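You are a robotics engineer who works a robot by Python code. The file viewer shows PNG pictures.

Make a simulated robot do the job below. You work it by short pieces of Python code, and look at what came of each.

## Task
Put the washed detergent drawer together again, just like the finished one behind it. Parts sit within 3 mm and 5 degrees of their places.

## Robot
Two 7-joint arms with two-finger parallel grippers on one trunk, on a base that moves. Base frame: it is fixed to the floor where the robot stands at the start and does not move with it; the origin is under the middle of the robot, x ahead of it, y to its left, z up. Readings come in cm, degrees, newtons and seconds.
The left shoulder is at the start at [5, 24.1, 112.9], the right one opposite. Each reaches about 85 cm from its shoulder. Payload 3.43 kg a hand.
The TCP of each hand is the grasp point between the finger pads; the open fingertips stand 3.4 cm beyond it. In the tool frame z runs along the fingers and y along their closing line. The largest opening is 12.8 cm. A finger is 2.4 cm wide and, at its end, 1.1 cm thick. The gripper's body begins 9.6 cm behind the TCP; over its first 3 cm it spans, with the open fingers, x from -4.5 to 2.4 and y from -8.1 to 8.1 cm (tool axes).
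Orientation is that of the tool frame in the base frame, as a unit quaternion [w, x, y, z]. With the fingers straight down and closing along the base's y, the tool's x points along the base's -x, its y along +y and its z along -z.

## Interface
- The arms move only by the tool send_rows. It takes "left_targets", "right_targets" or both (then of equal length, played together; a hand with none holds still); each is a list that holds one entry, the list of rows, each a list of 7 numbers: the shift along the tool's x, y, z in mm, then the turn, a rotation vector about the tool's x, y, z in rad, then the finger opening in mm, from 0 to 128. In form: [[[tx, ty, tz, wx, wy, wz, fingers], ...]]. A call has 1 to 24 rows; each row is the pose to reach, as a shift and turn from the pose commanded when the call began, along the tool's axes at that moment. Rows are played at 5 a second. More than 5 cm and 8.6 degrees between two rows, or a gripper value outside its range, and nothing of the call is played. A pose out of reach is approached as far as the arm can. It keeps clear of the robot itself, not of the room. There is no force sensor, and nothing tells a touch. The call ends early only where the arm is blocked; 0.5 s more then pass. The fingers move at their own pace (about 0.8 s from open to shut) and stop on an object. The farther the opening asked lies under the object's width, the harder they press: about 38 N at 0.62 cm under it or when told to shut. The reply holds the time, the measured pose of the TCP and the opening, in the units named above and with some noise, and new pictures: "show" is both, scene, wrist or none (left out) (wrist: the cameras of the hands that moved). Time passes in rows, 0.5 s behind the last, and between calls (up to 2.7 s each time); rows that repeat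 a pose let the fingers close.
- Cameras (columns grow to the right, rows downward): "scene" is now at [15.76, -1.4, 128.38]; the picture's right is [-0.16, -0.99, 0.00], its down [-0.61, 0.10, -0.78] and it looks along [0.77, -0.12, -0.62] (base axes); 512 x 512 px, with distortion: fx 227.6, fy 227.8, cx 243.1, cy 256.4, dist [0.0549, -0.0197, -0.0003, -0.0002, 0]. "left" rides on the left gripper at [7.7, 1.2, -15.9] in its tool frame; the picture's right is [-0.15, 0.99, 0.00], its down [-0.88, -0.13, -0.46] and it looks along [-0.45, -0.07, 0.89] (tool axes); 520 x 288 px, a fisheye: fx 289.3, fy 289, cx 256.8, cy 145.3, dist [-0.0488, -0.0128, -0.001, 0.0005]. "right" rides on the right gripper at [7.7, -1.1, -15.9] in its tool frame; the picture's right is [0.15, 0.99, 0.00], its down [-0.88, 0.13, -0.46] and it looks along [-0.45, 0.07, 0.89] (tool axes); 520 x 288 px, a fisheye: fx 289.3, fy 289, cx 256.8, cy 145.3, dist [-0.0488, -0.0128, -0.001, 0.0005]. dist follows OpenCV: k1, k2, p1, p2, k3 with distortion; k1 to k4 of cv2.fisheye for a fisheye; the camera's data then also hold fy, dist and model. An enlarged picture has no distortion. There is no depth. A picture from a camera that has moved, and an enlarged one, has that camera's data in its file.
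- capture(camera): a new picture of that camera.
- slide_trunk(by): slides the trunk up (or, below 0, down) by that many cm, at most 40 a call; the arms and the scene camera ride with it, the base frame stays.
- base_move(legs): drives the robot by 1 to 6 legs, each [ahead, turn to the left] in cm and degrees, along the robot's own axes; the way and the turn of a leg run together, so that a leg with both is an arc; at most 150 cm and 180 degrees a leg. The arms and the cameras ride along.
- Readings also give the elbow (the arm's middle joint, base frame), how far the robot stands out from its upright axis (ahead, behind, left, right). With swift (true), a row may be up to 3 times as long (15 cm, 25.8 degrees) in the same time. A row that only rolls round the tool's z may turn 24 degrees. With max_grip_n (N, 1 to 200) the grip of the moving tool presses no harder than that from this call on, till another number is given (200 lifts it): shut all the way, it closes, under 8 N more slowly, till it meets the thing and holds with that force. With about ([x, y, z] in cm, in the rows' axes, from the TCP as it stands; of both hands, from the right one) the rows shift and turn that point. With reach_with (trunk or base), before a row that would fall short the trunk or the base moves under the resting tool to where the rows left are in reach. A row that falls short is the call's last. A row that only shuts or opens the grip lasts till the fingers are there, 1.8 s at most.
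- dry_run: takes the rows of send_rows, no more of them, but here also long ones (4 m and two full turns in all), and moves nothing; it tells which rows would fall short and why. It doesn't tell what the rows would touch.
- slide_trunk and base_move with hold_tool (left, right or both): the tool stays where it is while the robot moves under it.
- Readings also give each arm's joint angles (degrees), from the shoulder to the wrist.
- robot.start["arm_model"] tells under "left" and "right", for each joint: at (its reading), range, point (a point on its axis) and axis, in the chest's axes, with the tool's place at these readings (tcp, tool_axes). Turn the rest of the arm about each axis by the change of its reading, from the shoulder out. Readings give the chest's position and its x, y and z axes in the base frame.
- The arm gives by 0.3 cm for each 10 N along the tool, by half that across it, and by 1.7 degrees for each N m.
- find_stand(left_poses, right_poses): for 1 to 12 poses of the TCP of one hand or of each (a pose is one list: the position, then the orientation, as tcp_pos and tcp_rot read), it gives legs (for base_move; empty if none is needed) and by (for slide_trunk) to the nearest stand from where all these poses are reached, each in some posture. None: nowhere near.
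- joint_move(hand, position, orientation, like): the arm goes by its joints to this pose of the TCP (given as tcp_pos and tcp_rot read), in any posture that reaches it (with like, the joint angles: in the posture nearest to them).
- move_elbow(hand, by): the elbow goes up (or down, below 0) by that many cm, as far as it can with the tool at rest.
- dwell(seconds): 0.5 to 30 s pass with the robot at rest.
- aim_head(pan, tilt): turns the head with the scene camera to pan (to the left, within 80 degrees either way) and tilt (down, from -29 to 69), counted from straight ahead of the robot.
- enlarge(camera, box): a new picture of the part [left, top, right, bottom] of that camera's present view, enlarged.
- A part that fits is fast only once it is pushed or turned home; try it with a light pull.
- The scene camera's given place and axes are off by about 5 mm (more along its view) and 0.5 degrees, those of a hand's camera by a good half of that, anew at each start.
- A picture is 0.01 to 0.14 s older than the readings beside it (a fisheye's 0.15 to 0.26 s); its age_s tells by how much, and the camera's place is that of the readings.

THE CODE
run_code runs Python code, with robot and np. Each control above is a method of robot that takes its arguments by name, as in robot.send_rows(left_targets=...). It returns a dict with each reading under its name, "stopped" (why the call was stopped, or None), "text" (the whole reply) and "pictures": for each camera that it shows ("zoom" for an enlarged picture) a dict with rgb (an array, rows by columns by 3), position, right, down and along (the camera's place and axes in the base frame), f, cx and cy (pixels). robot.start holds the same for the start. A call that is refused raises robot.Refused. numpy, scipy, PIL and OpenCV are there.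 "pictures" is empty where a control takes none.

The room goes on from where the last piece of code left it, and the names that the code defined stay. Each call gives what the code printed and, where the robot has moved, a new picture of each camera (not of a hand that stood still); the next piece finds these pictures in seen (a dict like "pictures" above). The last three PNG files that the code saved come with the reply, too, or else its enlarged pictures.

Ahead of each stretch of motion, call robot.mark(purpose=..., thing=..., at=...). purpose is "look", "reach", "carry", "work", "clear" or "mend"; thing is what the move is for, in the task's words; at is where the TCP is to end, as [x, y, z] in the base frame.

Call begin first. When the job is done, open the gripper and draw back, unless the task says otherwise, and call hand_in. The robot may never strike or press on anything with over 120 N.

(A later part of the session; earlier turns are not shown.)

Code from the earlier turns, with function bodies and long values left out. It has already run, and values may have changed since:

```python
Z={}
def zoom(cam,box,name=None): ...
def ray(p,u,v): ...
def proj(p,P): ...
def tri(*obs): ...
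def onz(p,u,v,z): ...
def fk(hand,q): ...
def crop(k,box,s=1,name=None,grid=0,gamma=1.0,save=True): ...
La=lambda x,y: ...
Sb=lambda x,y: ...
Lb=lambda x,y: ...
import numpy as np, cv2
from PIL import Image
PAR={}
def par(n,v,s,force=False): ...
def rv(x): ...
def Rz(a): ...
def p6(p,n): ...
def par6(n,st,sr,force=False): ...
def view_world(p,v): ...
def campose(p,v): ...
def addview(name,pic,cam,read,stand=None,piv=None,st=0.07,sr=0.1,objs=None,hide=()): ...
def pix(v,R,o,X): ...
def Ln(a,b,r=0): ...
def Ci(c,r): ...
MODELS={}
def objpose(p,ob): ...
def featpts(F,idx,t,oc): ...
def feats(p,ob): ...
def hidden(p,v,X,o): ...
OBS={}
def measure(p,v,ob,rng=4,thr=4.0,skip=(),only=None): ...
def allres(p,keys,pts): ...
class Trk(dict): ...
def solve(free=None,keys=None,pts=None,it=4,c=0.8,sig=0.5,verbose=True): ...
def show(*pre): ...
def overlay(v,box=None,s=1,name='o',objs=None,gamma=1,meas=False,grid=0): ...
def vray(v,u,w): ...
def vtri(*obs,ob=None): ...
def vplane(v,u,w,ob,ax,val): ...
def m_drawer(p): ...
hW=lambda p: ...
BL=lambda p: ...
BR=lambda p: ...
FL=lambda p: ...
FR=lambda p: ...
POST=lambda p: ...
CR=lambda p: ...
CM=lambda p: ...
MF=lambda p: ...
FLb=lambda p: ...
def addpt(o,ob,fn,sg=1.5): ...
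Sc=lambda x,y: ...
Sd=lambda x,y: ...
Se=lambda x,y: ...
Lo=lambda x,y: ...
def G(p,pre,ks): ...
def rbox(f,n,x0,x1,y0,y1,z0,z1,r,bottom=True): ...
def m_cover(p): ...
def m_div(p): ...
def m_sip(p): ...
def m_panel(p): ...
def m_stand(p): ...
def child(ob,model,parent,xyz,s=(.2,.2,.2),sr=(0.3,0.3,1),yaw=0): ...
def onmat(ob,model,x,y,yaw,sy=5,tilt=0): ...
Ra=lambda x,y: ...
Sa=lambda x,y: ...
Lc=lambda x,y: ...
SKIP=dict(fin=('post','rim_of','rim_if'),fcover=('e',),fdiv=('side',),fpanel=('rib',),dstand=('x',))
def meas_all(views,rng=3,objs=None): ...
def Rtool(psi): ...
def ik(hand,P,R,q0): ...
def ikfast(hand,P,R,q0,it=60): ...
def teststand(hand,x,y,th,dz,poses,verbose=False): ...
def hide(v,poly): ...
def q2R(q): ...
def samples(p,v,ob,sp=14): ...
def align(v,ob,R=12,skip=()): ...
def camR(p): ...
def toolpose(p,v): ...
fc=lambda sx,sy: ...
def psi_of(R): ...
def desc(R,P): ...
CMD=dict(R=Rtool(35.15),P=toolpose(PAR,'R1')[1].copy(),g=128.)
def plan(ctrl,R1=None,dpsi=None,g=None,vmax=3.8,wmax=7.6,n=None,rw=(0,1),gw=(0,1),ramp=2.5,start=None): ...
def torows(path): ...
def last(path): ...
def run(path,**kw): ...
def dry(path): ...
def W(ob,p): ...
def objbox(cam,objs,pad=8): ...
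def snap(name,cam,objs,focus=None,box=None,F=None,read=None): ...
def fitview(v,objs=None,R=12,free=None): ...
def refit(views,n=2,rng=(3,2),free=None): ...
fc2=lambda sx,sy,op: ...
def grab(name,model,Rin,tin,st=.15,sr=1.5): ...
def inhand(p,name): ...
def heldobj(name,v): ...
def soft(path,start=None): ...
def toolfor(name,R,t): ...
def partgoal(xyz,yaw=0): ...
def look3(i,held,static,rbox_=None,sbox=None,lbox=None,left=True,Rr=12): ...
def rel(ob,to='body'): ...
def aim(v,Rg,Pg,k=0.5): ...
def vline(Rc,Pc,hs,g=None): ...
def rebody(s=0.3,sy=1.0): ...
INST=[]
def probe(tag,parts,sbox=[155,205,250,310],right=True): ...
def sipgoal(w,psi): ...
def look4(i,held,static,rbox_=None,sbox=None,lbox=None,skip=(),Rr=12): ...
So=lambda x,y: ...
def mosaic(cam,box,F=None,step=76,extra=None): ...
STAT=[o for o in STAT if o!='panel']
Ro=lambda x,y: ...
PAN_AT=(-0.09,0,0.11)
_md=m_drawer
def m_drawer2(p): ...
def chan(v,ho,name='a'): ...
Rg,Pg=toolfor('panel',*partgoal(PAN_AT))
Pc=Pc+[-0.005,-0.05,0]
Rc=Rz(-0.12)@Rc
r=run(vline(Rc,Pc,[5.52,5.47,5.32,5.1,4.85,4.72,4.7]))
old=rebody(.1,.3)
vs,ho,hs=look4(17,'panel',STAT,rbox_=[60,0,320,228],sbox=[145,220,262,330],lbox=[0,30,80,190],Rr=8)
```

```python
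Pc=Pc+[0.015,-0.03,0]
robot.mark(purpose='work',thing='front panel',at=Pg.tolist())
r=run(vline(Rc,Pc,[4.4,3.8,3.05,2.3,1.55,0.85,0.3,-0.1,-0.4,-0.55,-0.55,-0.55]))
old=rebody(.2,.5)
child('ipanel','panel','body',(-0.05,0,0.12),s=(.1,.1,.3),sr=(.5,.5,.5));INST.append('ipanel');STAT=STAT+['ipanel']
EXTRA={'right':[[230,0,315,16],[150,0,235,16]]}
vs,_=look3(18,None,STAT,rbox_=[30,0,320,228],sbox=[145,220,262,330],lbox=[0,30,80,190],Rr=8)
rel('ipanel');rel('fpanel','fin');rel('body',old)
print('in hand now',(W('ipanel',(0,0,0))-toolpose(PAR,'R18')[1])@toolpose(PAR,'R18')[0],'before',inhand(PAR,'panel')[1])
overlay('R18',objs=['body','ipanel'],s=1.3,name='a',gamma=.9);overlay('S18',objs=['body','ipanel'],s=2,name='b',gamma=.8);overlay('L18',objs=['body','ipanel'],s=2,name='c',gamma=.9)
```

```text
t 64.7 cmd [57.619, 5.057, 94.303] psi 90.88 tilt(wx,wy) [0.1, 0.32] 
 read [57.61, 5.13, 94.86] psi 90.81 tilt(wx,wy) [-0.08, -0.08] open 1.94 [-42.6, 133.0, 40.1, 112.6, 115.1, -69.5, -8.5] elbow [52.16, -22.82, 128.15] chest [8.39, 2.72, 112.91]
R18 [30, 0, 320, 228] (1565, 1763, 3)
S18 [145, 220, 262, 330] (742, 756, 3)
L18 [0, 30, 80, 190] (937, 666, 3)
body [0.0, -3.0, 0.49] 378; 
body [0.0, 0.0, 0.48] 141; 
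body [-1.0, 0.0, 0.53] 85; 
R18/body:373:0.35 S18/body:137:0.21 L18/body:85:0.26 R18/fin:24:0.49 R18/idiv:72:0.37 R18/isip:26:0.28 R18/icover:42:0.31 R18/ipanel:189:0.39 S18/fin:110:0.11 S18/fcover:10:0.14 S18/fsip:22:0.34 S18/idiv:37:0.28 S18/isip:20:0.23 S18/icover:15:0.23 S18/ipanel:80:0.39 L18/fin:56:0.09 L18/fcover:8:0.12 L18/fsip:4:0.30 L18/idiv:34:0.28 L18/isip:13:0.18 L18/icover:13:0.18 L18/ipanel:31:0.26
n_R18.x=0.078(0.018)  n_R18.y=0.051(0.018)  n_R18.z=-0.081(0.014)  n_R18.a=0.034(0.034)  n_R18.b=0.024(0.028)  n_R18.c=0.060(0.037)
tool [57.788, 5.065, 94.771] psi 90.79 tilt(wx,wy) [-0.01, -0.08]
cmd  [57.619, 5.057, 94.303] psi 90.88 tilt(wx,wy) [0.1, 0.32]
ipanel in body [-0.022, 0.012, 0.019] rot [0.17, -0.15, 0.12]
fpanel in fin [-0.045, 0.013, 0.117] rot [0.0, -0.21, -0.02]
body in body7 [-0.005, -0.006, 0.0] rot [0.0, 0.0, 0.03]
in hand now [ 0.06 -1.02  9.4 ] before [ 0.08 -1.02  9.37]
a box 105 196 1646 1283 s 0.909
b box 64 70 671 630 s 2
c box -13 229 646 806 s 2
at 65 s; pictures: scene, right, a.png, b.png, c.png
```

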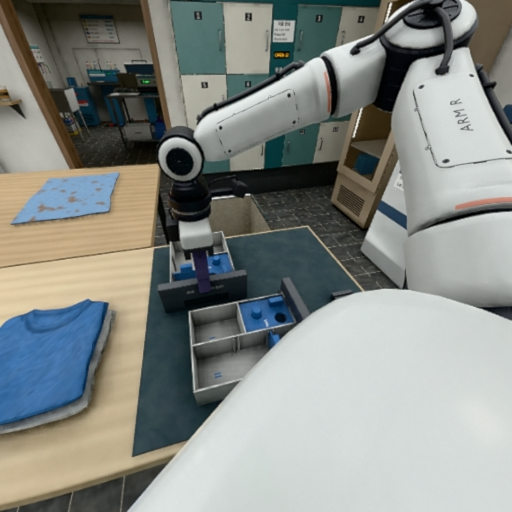

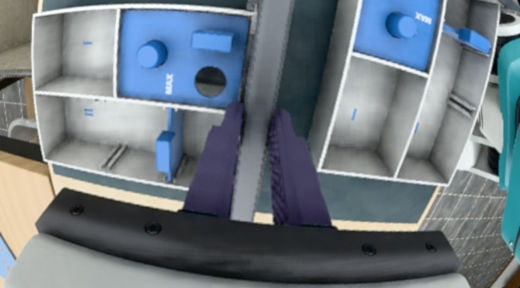

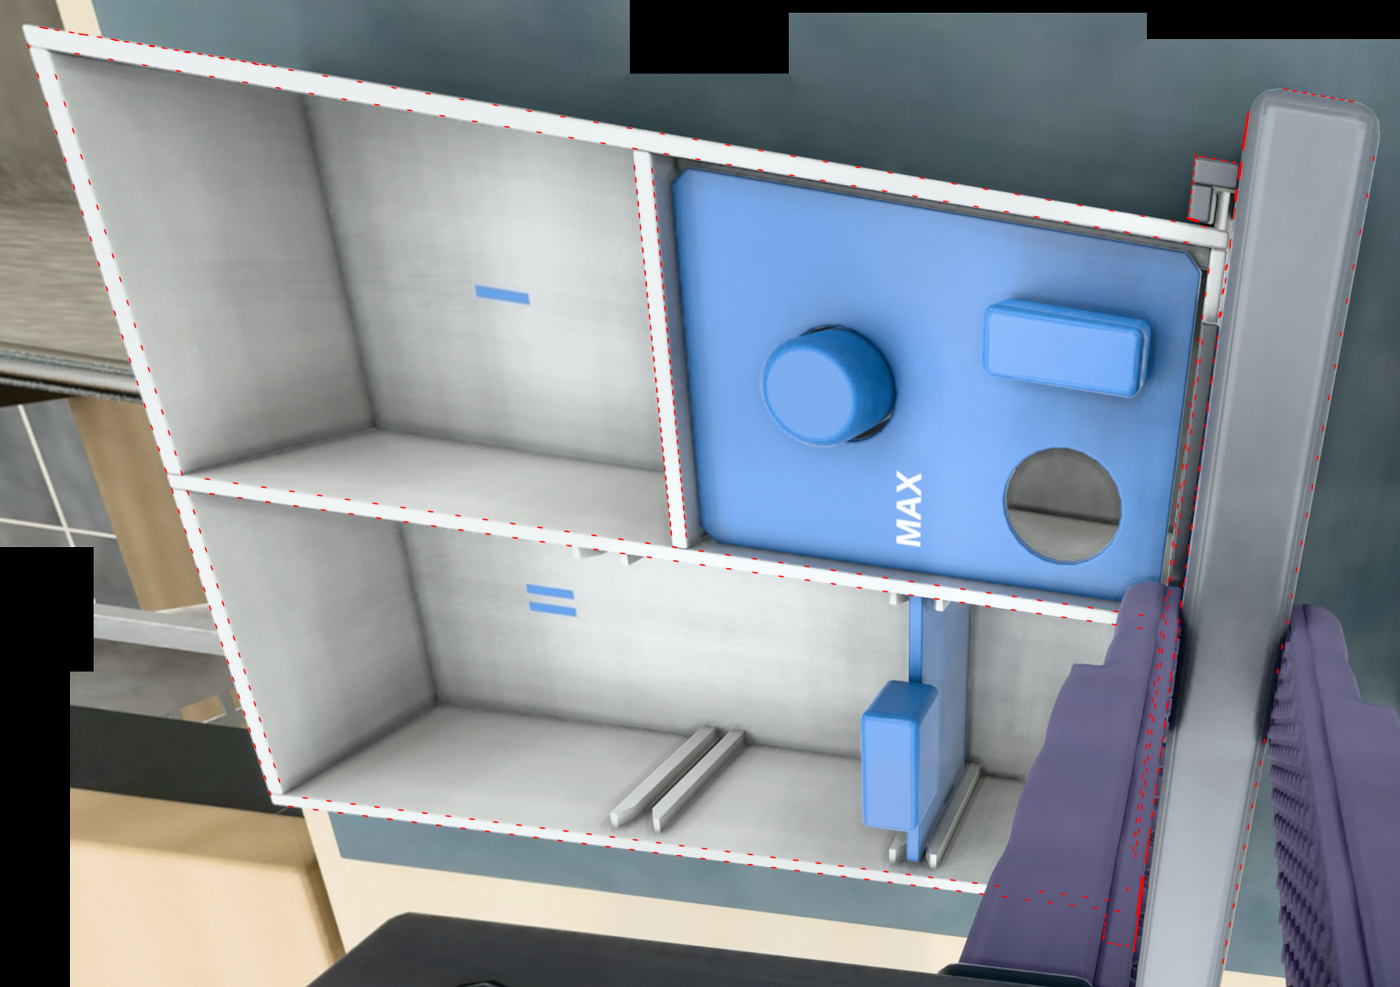

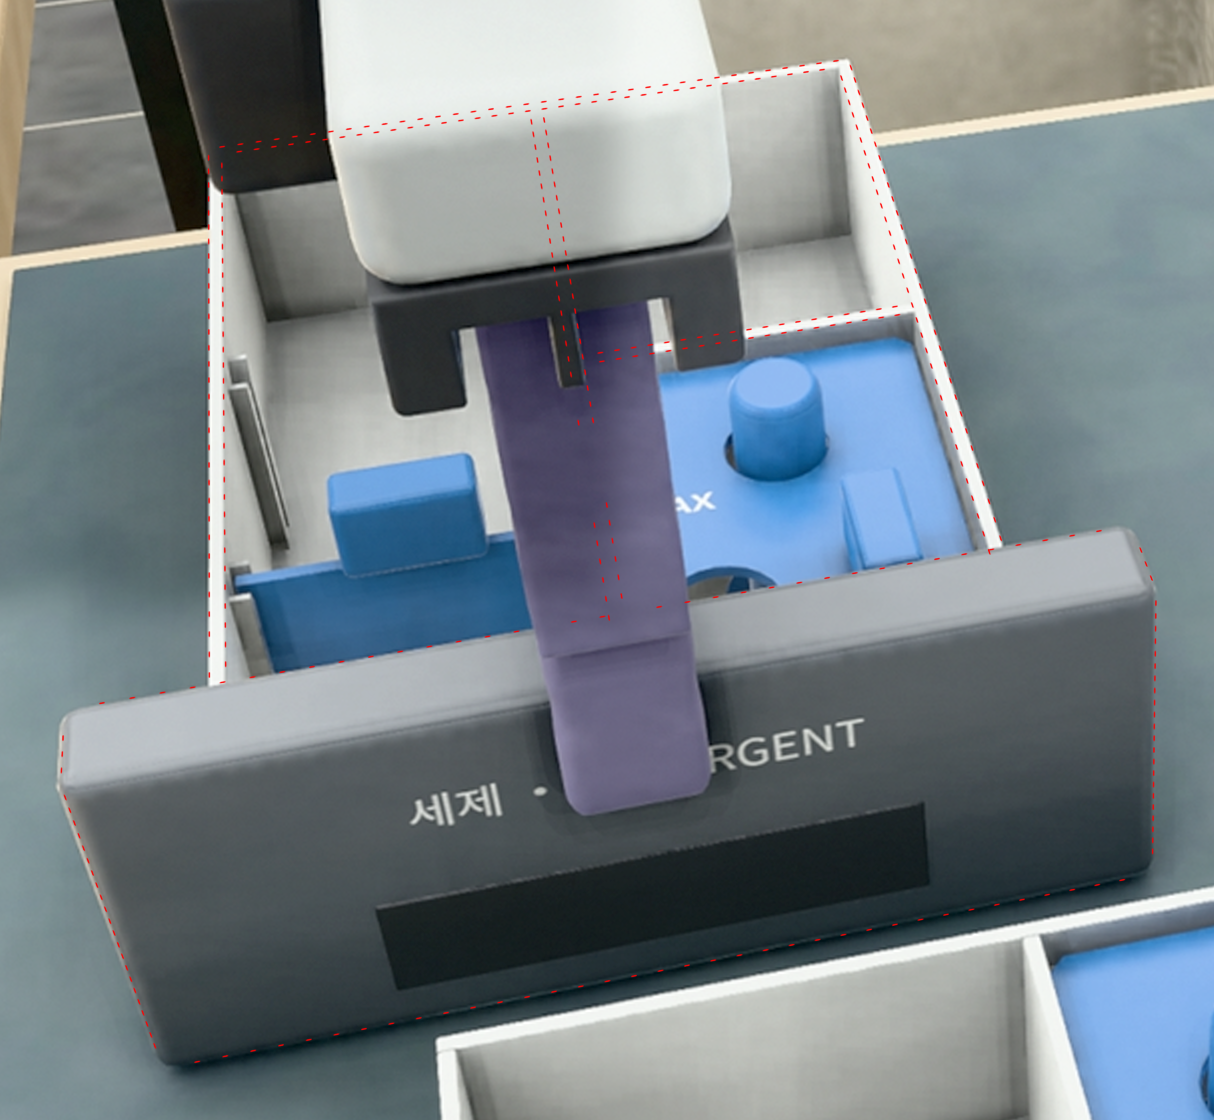

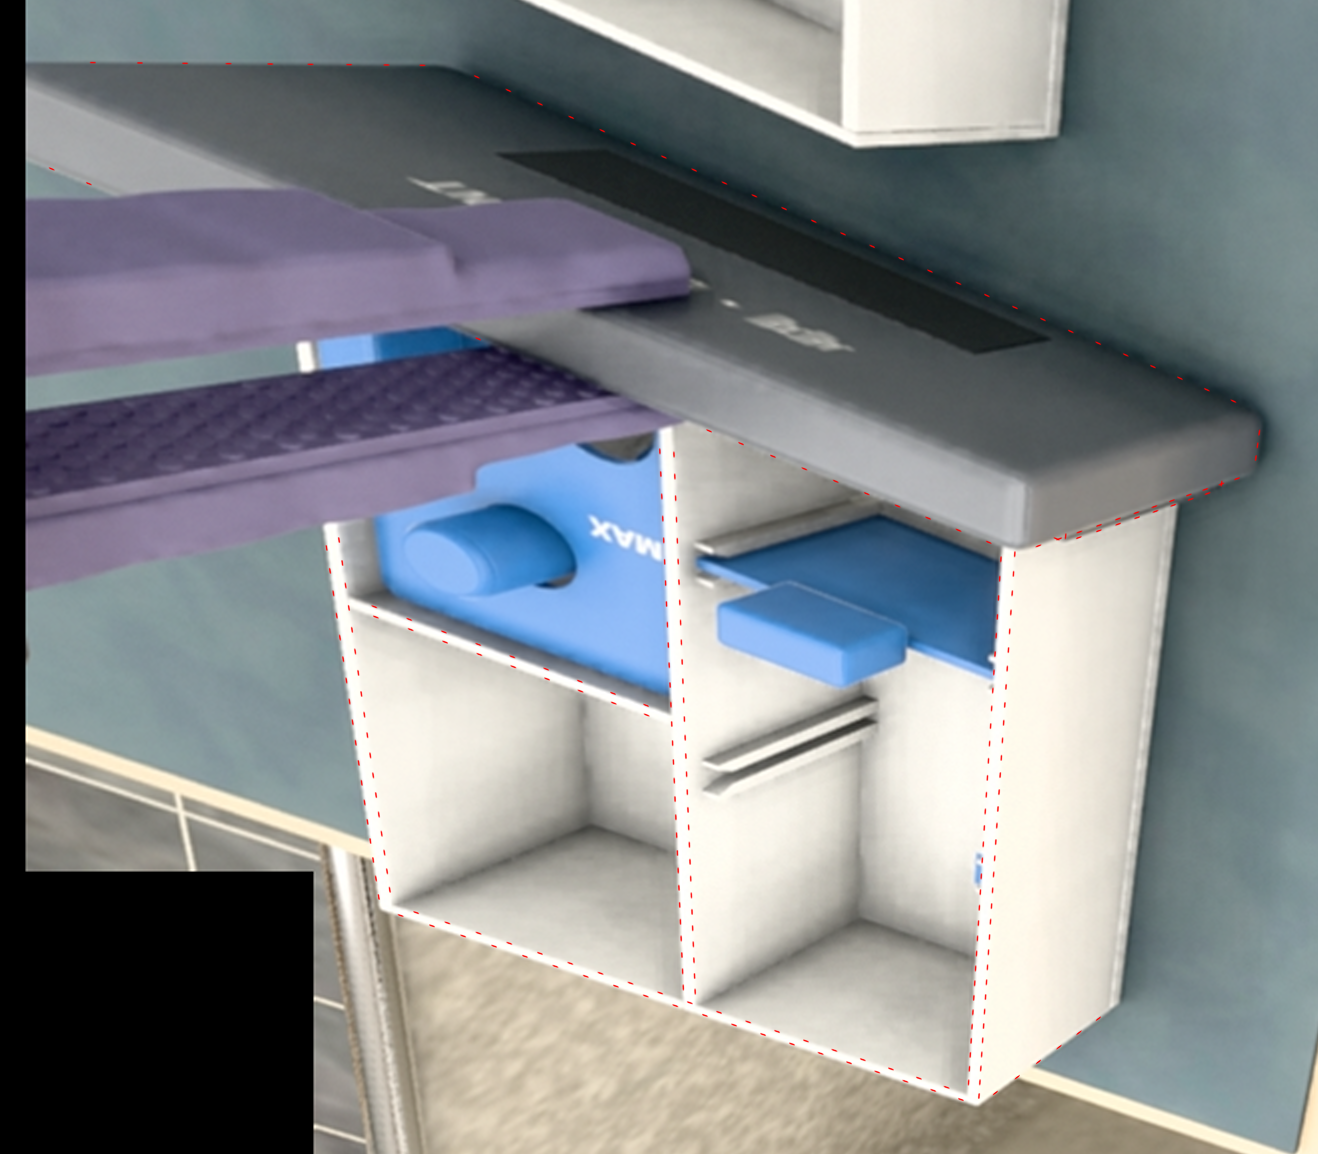

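```python
robot.mark(purpose='work',thing='front panel',at=(Pc+[0,0,.3]).tolist())
r=run(vline(Rc,Pc,[-0.05,0.3,0.32,0.32]))
probe('18p',['ipanel','icover','idiv','isip'],sbox=[145,220,262,330])
```

```text
t 65.6 cmd [57.619, 5.057, 95.173] psi 90.88 tilt(wx,wy) [0.1, 0.32] 
 read [57.49, 5.22, 95.13] psi 90.81 tilt(wx,wy) [0.08, 0.24] open 1.94 [-42.1, 132.8, 40.3, 112.6, 115.6, -70.0, -8.6] elbow [52.03, -23.03, 128.51] chest [8.54, 2.6, 112.77]
S18p [145, 220, 262, 330] (742, 756, 3)
L18p [0, 40, 80, 190] (894, 634, 3)
R18p [25, 0, 265, 202] (1532, 1778, 3)
pb [0.0, 0.0, 0.5] 157; p_ipanel [1.0, -4.0, 0.51] 91; p_icover [0.0, 0.0, 0.67] 15; p_idiv [0.0, 1.0, 0.69] 36; p_isip [0.0, 1.0, 0.6] 20; 
pb [-3.0, 0.0, 0.5] 82; p_ipanel [0.0, -2.0, 0.43] 36; p_icover [-3.0, -1.0, 0.76] 16; p_idiv [-3.0, -2.0, 0.63] 34; p_isip [-2.0, -2.0, 0.44] 14; 
pb [2.0, 0.0, 0.63] 384; p_ipanel [5.0, 5.0, 0.44] 189; p_icover [3.0, 1.0, 0.68] 41; p_idiv [2.0, 1.0, 0.54] 72; p_isip [5.0, 1.0, 0.55] 26; 
S18p/pb:145:0.20 S18p/p_ipanel:85:0.10 S18p/p_icover:15:0.13 S18p/p_idiv:36:0.16 S18p/p_isip:20:0.42 S18p/fin:110:0.09 S18p/fcover:10:0.09 S18p/fsip:21:0.47 L18p/pb:81:0.26 L18p/p_ipanel:27:0.85 L18p/p_icover:15:0.18 L18p/p_idiv:34:0.21 L18p/p_isip:14:0.23 L18p/fin:41:0.14 L18p/fcover:3:0.12 R18p/pb:362:0.27 R18p/p_ipanel:174:0.40 R18p/p_icover:41:0.44 R18p/p_idiv:71:0.40 R18p/p_isip:26:0.44
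pb.x=0.001(0.013)  pb.y=-0.029(0.011)  pb.z=-0.025(0.016)  pb.a=0.051(0.052)  pb.b=-0.079(0.049)  pb.c=0.068(0.040)
p_ipanel in pb [-0.105, 0.044, 0.315] rot [-0.08, 0.21, 0.04]
p_icover in pb [5.209, -3.596, 4.605] rot [0.39, -0.1, 0.05]
p_idiv in pb [5.547, 3.624, 0.378] rot [-0.11, -0.38, 0.01]
p_isip in pb [7.061, -3.771, 0.404] rot [0.31, -0.74, -0.0]
tool [57.746, 4.973, 95.024] psi 90.80 tilt(wx,wy) [0.03, 0.14]
a box 61 69 672 628 s 2.2
b box -17 173 610 752 s 2.2
c box 187 277 1716 1348 s 0.915
at 66 s; pictures: scene, a.png, b.png, c.png
```

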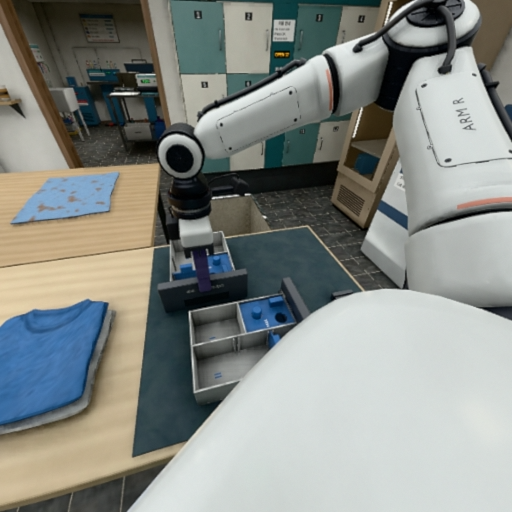

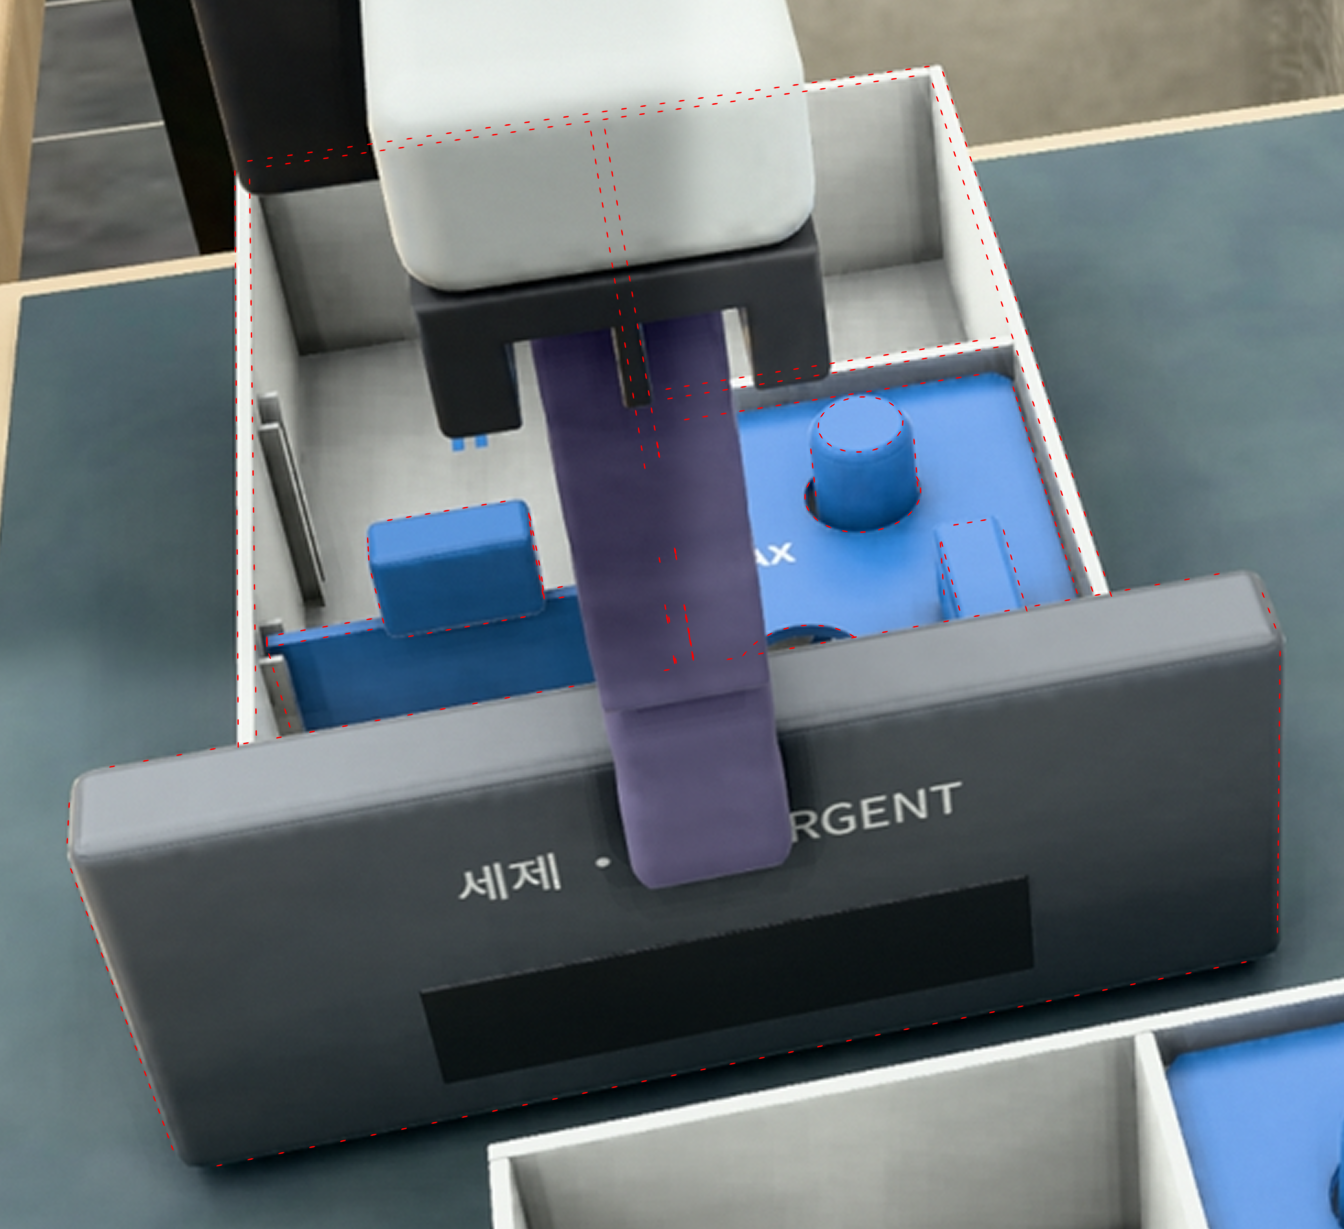

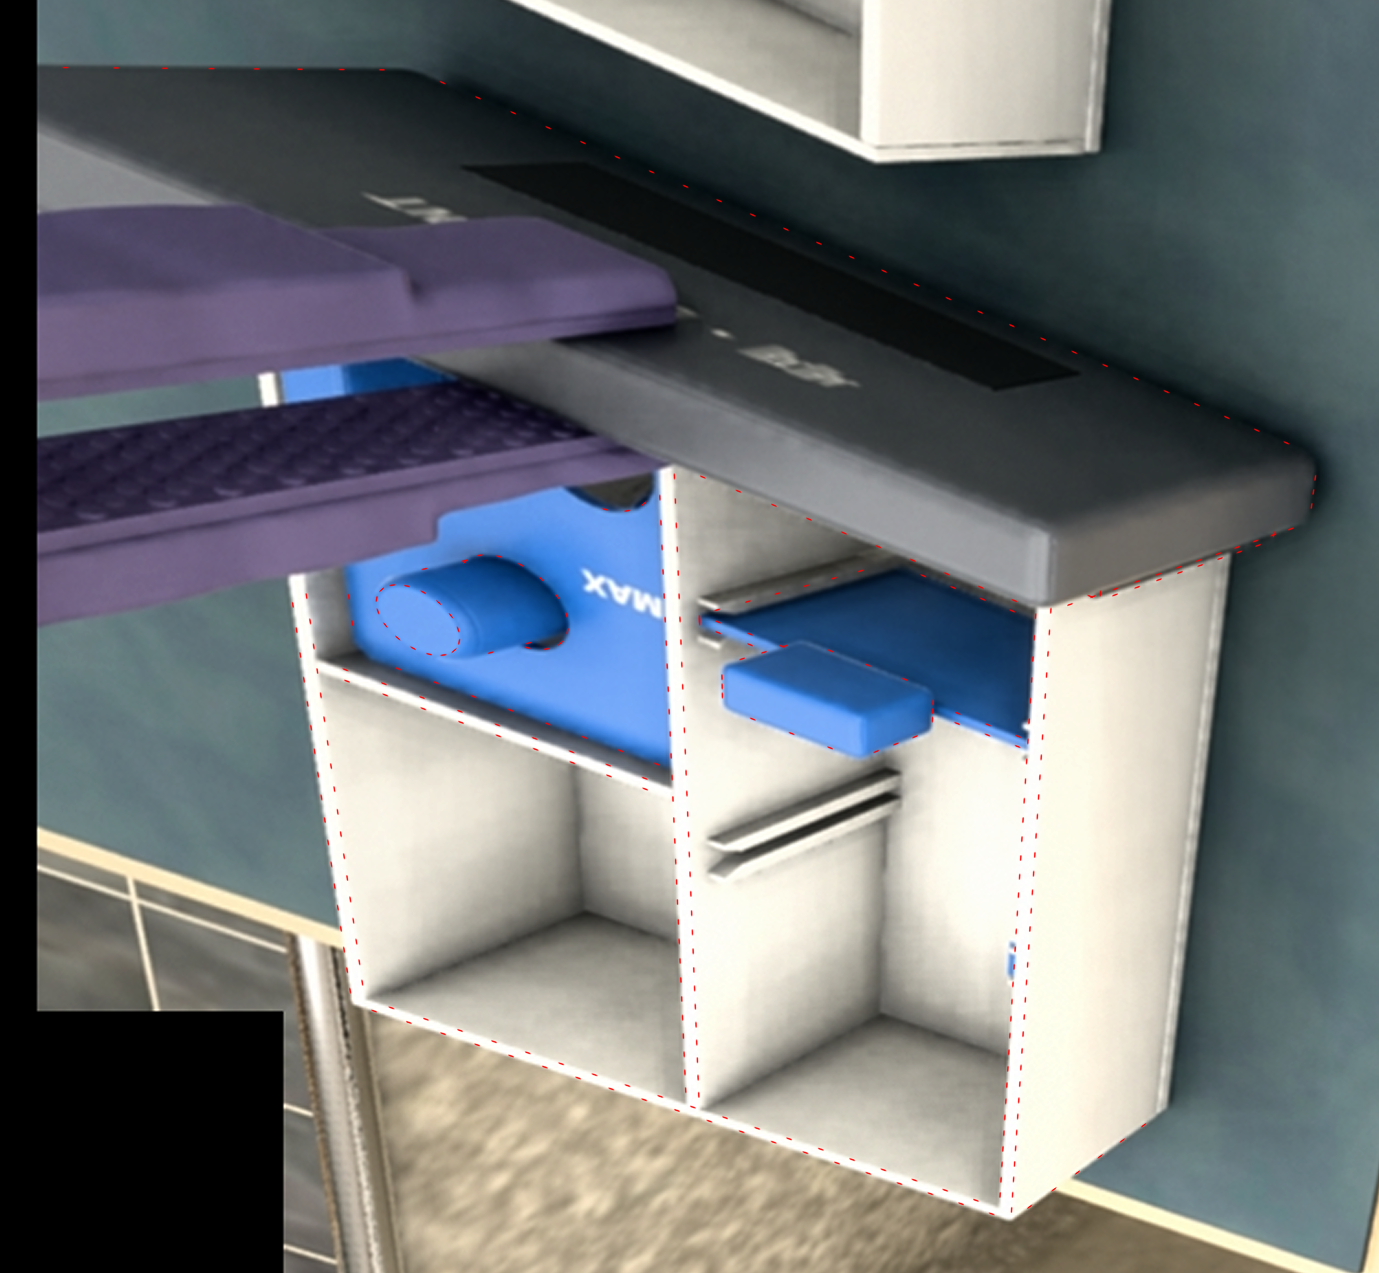

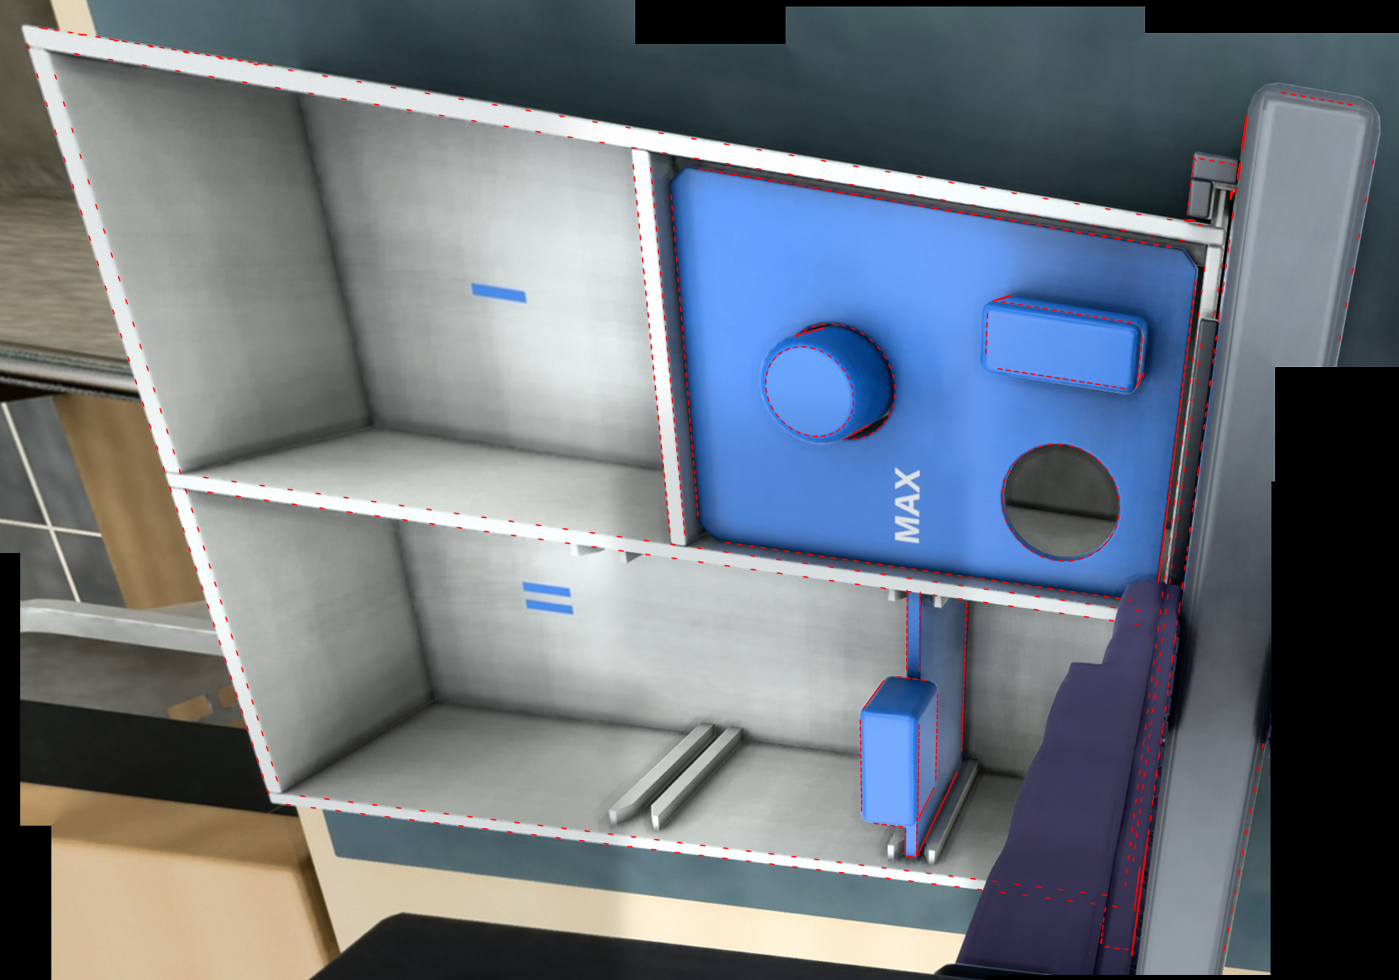

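```python
robot.mark(purpose='work',thing='front panel',at=Pg.tolist())
r=run(vline(Rc,Pc,[-0.1,-0.5,-0.8,-0.8,-0.4,-0.1]))
END=np.array([55.5,3.,109.])
robot.mark(purpose='clear',thing='front panel',at=END.tolist())
pa=vline(Rc,Pc,[-0.1],g=38)+vline(Rc,Pc,[0.6,2.2],g=38)
pb=soft(plan([Pc+[0,0,7],END],Rc,g=128,start=last(pa),ramp=2,gw=(0.1,.8)),start=last(pa))
pb=[(P,R,g) for (P,R,_),g in zip(pb,[55,80,105]+[128]*20)]
print([p_[0] for p_ in pb])
r=run(pa+pb)
```

```text
t 67.0 cmd [57.619, 5.057, 94.753] psi 90.88 tilt(wx,wy) [0.1, 0.32] 
 read [57.57, 5.1, 94.91] psi 90.89 tilt(wx,wy) [-0.0, 0.16] open 1.94 [-42.3, 132.9, 40.1, 112.7, 115.3, -69.5, -8.6] elbow [52.06, -22.62, 127.98] chest [8.52, 2.62, 112.75]
[array([57.6 ,  5.03, 98.09]), array([ 57.38,   4.83, 100.53]), array([ 56.95,   4.41, 103.18]), array([ 56.38,   3.85, 105.78]), array([ 55.77,   3.26, 108.08]), array([ 55.58,   3.08, 108.72]), array([ 55.51,   3.01, 108.96]), array([ 55.5,   3. , 109. ])]
t 69.9 cmd [55.5, 3.0, 109.0] psi 90.88 tilt(wx,wy) [0.1, 0.32] 
 read [55.5, 3.03, 109.11] psi 90.97 tilt(wx,wy) [-0.0, 0.32] open 12.76 [-26.9, 131.3, 47.2, 107.6, 128.4, -89.9, -12.2] elbow [48.14, -25.82, 131.51] chest [8.51, 2.6, 112.74]
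at 70 s; pictures: scene, right
```

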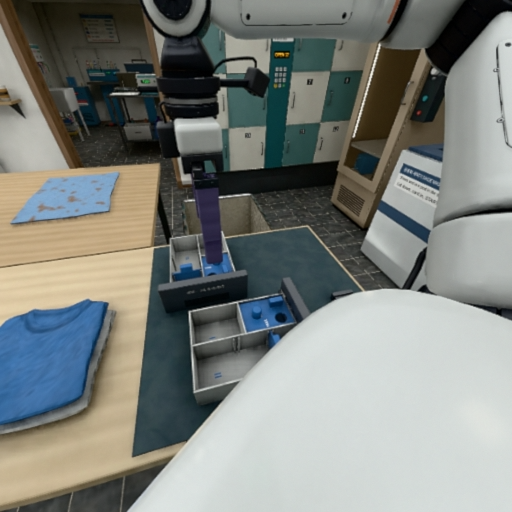

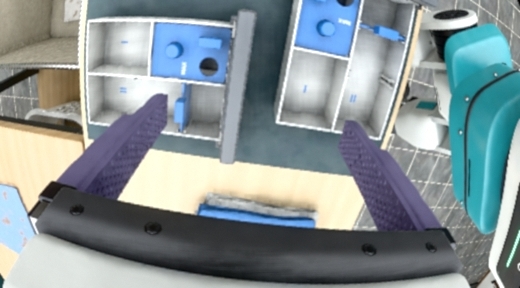

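```python
EXTRA={}
probe('19',['ipanel','icover','idiv','isip'],sbox=[145,220,262,330])
for o in ('fpanel','fcover','fdiv','fsip'): rel(o,'fin')
rel('body','body0')
Z['F']=mosaic('right',[75,0,425,175],F=800.,step=90);Image.fromarray(Z['F']['rgb']).save('d.png')
```

```text
S19 [145, 220, 262, 330] (742, 756, 3)
L19 [0, 40, 80, 190] (894, 634, 3)
R19 [79, 9, 245, 149] (757, 958, 3)
pb [0.0, 1.0, 0.71] 203; p_ipanel [1.0, 3.0, 0.54] 97; p_icover [0.0, 0.0, 0.77] 12; p_idiv [0.0, 1.0, 0.72] 44; 
pb [-3.0, 0.0, 0.56] 99; p_ipanel [-3.0, -3.0, 0.47] 46; p_icover [-3.0, -1.0, 0.74] 23; p_idiv [-3.0, -2.0, 0.64] 34; p_isip [-2.0, -1.0, 0.39] 13; 
pb [0.0, -1.0, 0.59] 309; p_ipanel [0.0, -2.0, 0.5] 182; p_icover [3.0, -2.0, 0.71] 26; p_idiv [3.0, 0.0, 0.54] 53; p_isip [3.0, -2.0, 0.59] 22; 
S19/pb:201:0.15 S19/p_ipanel:80:1.04 S19/p_icover:13:0.17 S19/p_idiv:44:0.17 S19/fin:108:0.09 S19/fcover:10:0.20 S19/fsip:22:0.27 L19/pb:99:0.15 L19/p_ipanel:28:0.60 L19/p_icover:23:0.22 L19/p_idiv:34:0.27 L19/p_isip:13:0.38 L19/fin:40:0.14 L19/fcover:3:0.09 R19/pb:283:0.13 R19/p_ipanel:190:0.38 R19/p_icover:26:0.25 R19/p_idiv:48:0.31 R19/p_isip:22:0.24
pb.x=-0.025(0.014)  pb.y=-0.004(0.011)  pb.z=0.010(0.015)  pb.a=0.032(0.054)  pb.b=-0.057(0.050)  pb.c=0.062(0.041)
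p_ipanel in pb [0.086, 0.091, -0.201] rot [0.31, -0.11, 0.11]
p_icover in pb [5.215, -3.607, 4.601] rot [0.1, -0.27, -0.15]
p_idiv in pb [5.474, 3.621, 0.384] rot [-0.04, 0.35, 0.1]
p_isip in pb [7.045, -3.777, 0.391] rot [0.34, -0.52, 0.0]
tool [55.668, 3.019, 108.885] psi 90.90 tilt(wx,wy) [0.07, 0.36]
a box 64 72 670 631 s 2.2
b box -1 177 617 752 s 2.2
c box 91 79 964 772 s 1
fpanel in fin [-0.045, 0.013, 0.117] rot [0.0, -0.21, -0.02]
fcover in fin [5.159, -3.671, 4.623] rot [-0.2, 0.12, -0.02]
fdiv in fin [5.489, 3.667, 0.379] rot [0.0, 0.05, 0.1]
fsip in fin [6.992, -3.785, 0.395] rot [0.0, 0.0, 0.0]
body in body0 [0.043, -0.446, 0.0] rot [0.0, 0.0, 1.08]
at 70 s; pictures: b.png, c.png, d.png
```

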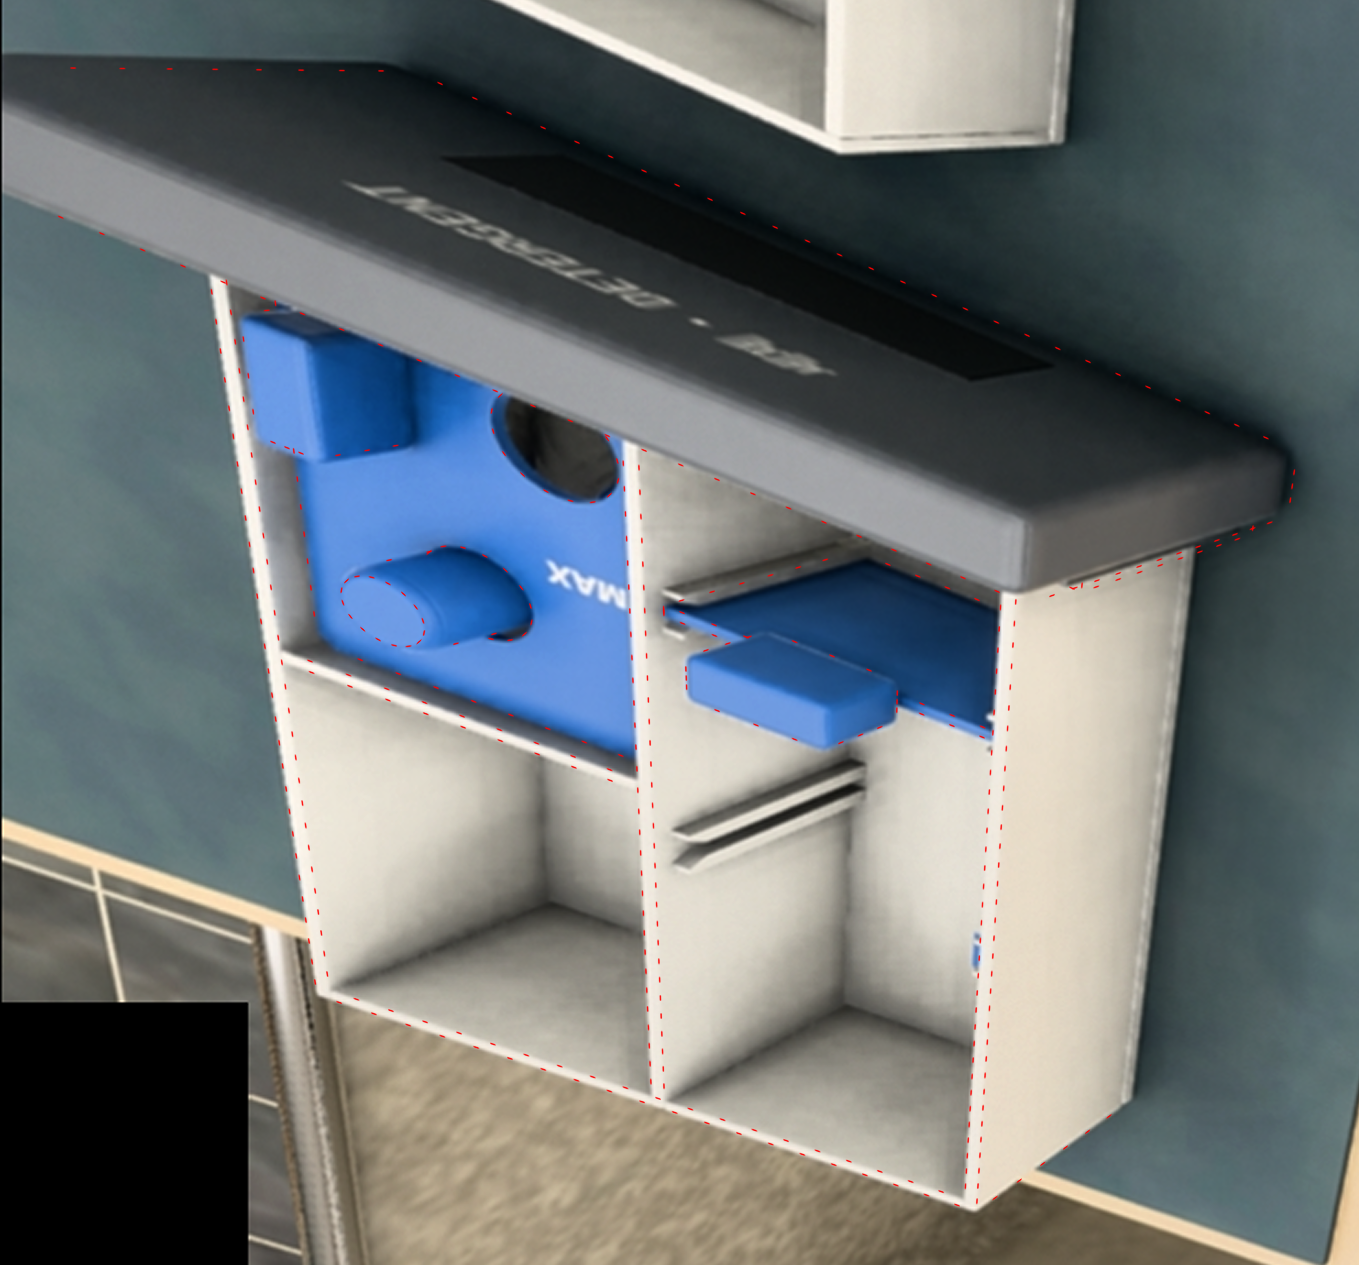

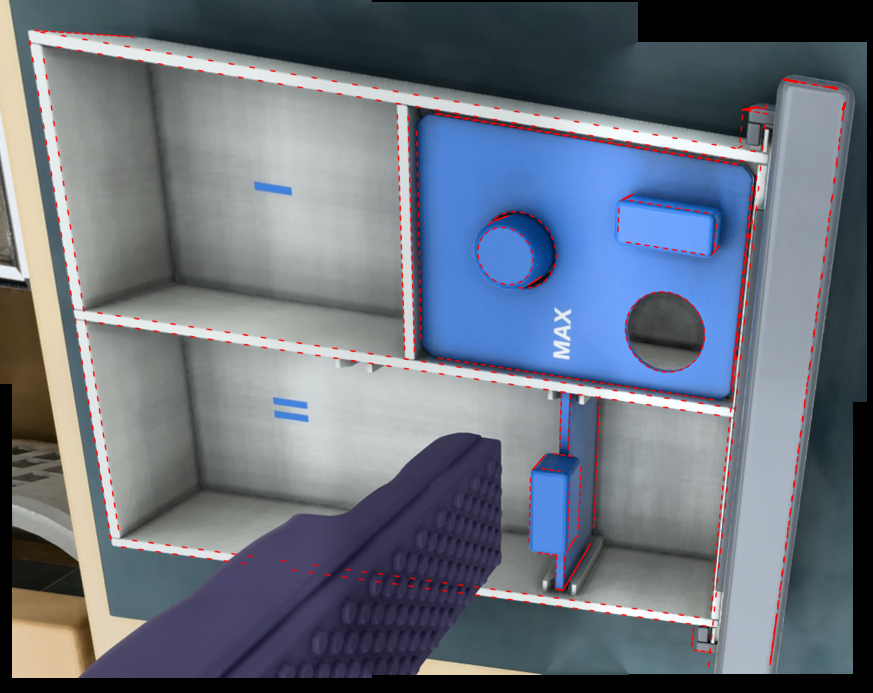

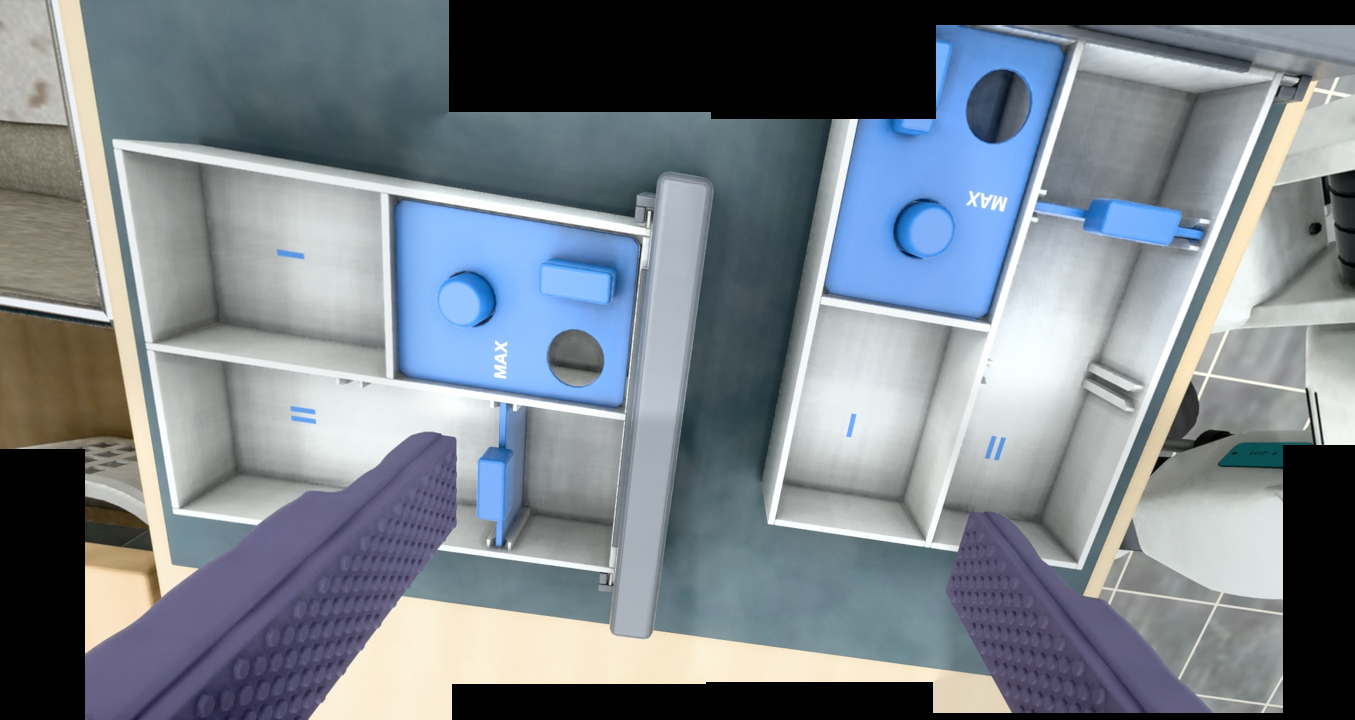

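```python
others=[o for o in STAT if o!='body' and o not in INST]
res=[]
child('q','panel','pb',(-.05,0,.06),s=.3,sr=1.0)
obs=['pb','q','p_icover','p_idiv','p_isip']
keepO=dict(OBS)
snap('S20','scene',others+obs,box=[145,220,262,330]);snap('L20','left',others+obs,box=[0,30,80,190]);snap('R20','right',others+obs,box=[75,0,275,180],F=1300.)
vs=['S20','L20','R20'];free=['n_'+v+'.' for v in vs]+['pb.']
for v in vs: fitview(v,['pb'],R=5);meas_all([v],2,others)
solve(free=free,keys=[k for k in OBS if k[0] in vs],pts=[],it=2,verbose=False)
for start in ((-.05,0,.0),(-.05,0,.12),(-.1,0,.25)):
    for k,x in zip('xyzabc',start+(0,0,0)): PAR['q.'+k]=x
    for rng in (3,2,2,1.5):
        meas_all(vs,rng,['q']);solve(free=['q.'],keys=[k for k in OBS if k[0] in vs and k[1]=='q'],pts=[],it=2,verbose=rng==1.5)
    rel('q','pb')
overlay('S20',objs=['q'],s=2.2,name='a',gamma=.8);overlay('L20',objs=['q'],s=2,name='b',gamma=.8)
Rq,oq=campose(PAR,'R20');ims=[]
for sy in (-1,1):
    c=pix('R20',Rq,oq,W('q',(-.2,sy*8.3,6))[None])[0].astype(int);ims.append(overlay('R20',[c[0]-90,c[1]-90,c[0]+90,c[1]+90],3.8,name=None,objs=['q'],gamma=.8))
Image.fromarray(np.hstack(ims)).save('c.png')
```

```text
S20 [145, 220, 262, 330] (742, 756, 3)
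L20 [0, 30, 80, 190] (937, 666, 3)
R20 [75, 0, 275, 180] (1225, 1270, 3)
pb [0.0, 1.0, 0.71] 204; 
pb [-3.0, -1.0, 0.56] 99; 
pb [0.0, -2.0, 0.58] 332; 
S20/q:78:0.81 L20/q:41:0.49 R20/q:179:0.24
q in pb [-0.043, 0.021, 0.007] rot [0.48, -0.07, 0.03]
S20/q:68:0.68 L20/q:42:0.42 R20/q:148:0.27
q in pb [-0.039, 0.007, 0.027] rot [0.47, -0.1, 0.03]
S20/q:73:0.33 L20/q:41:0.45 R20/q:96:0.74
q in pb [0.007, -0.001, 0.039] rot [0.27, -0.77, 0.29]
a box 64 305 674 630 s 2.2
b box -16 225 645 526 s 2
at 70 s; pictures: a.png, b.png, c.png
```

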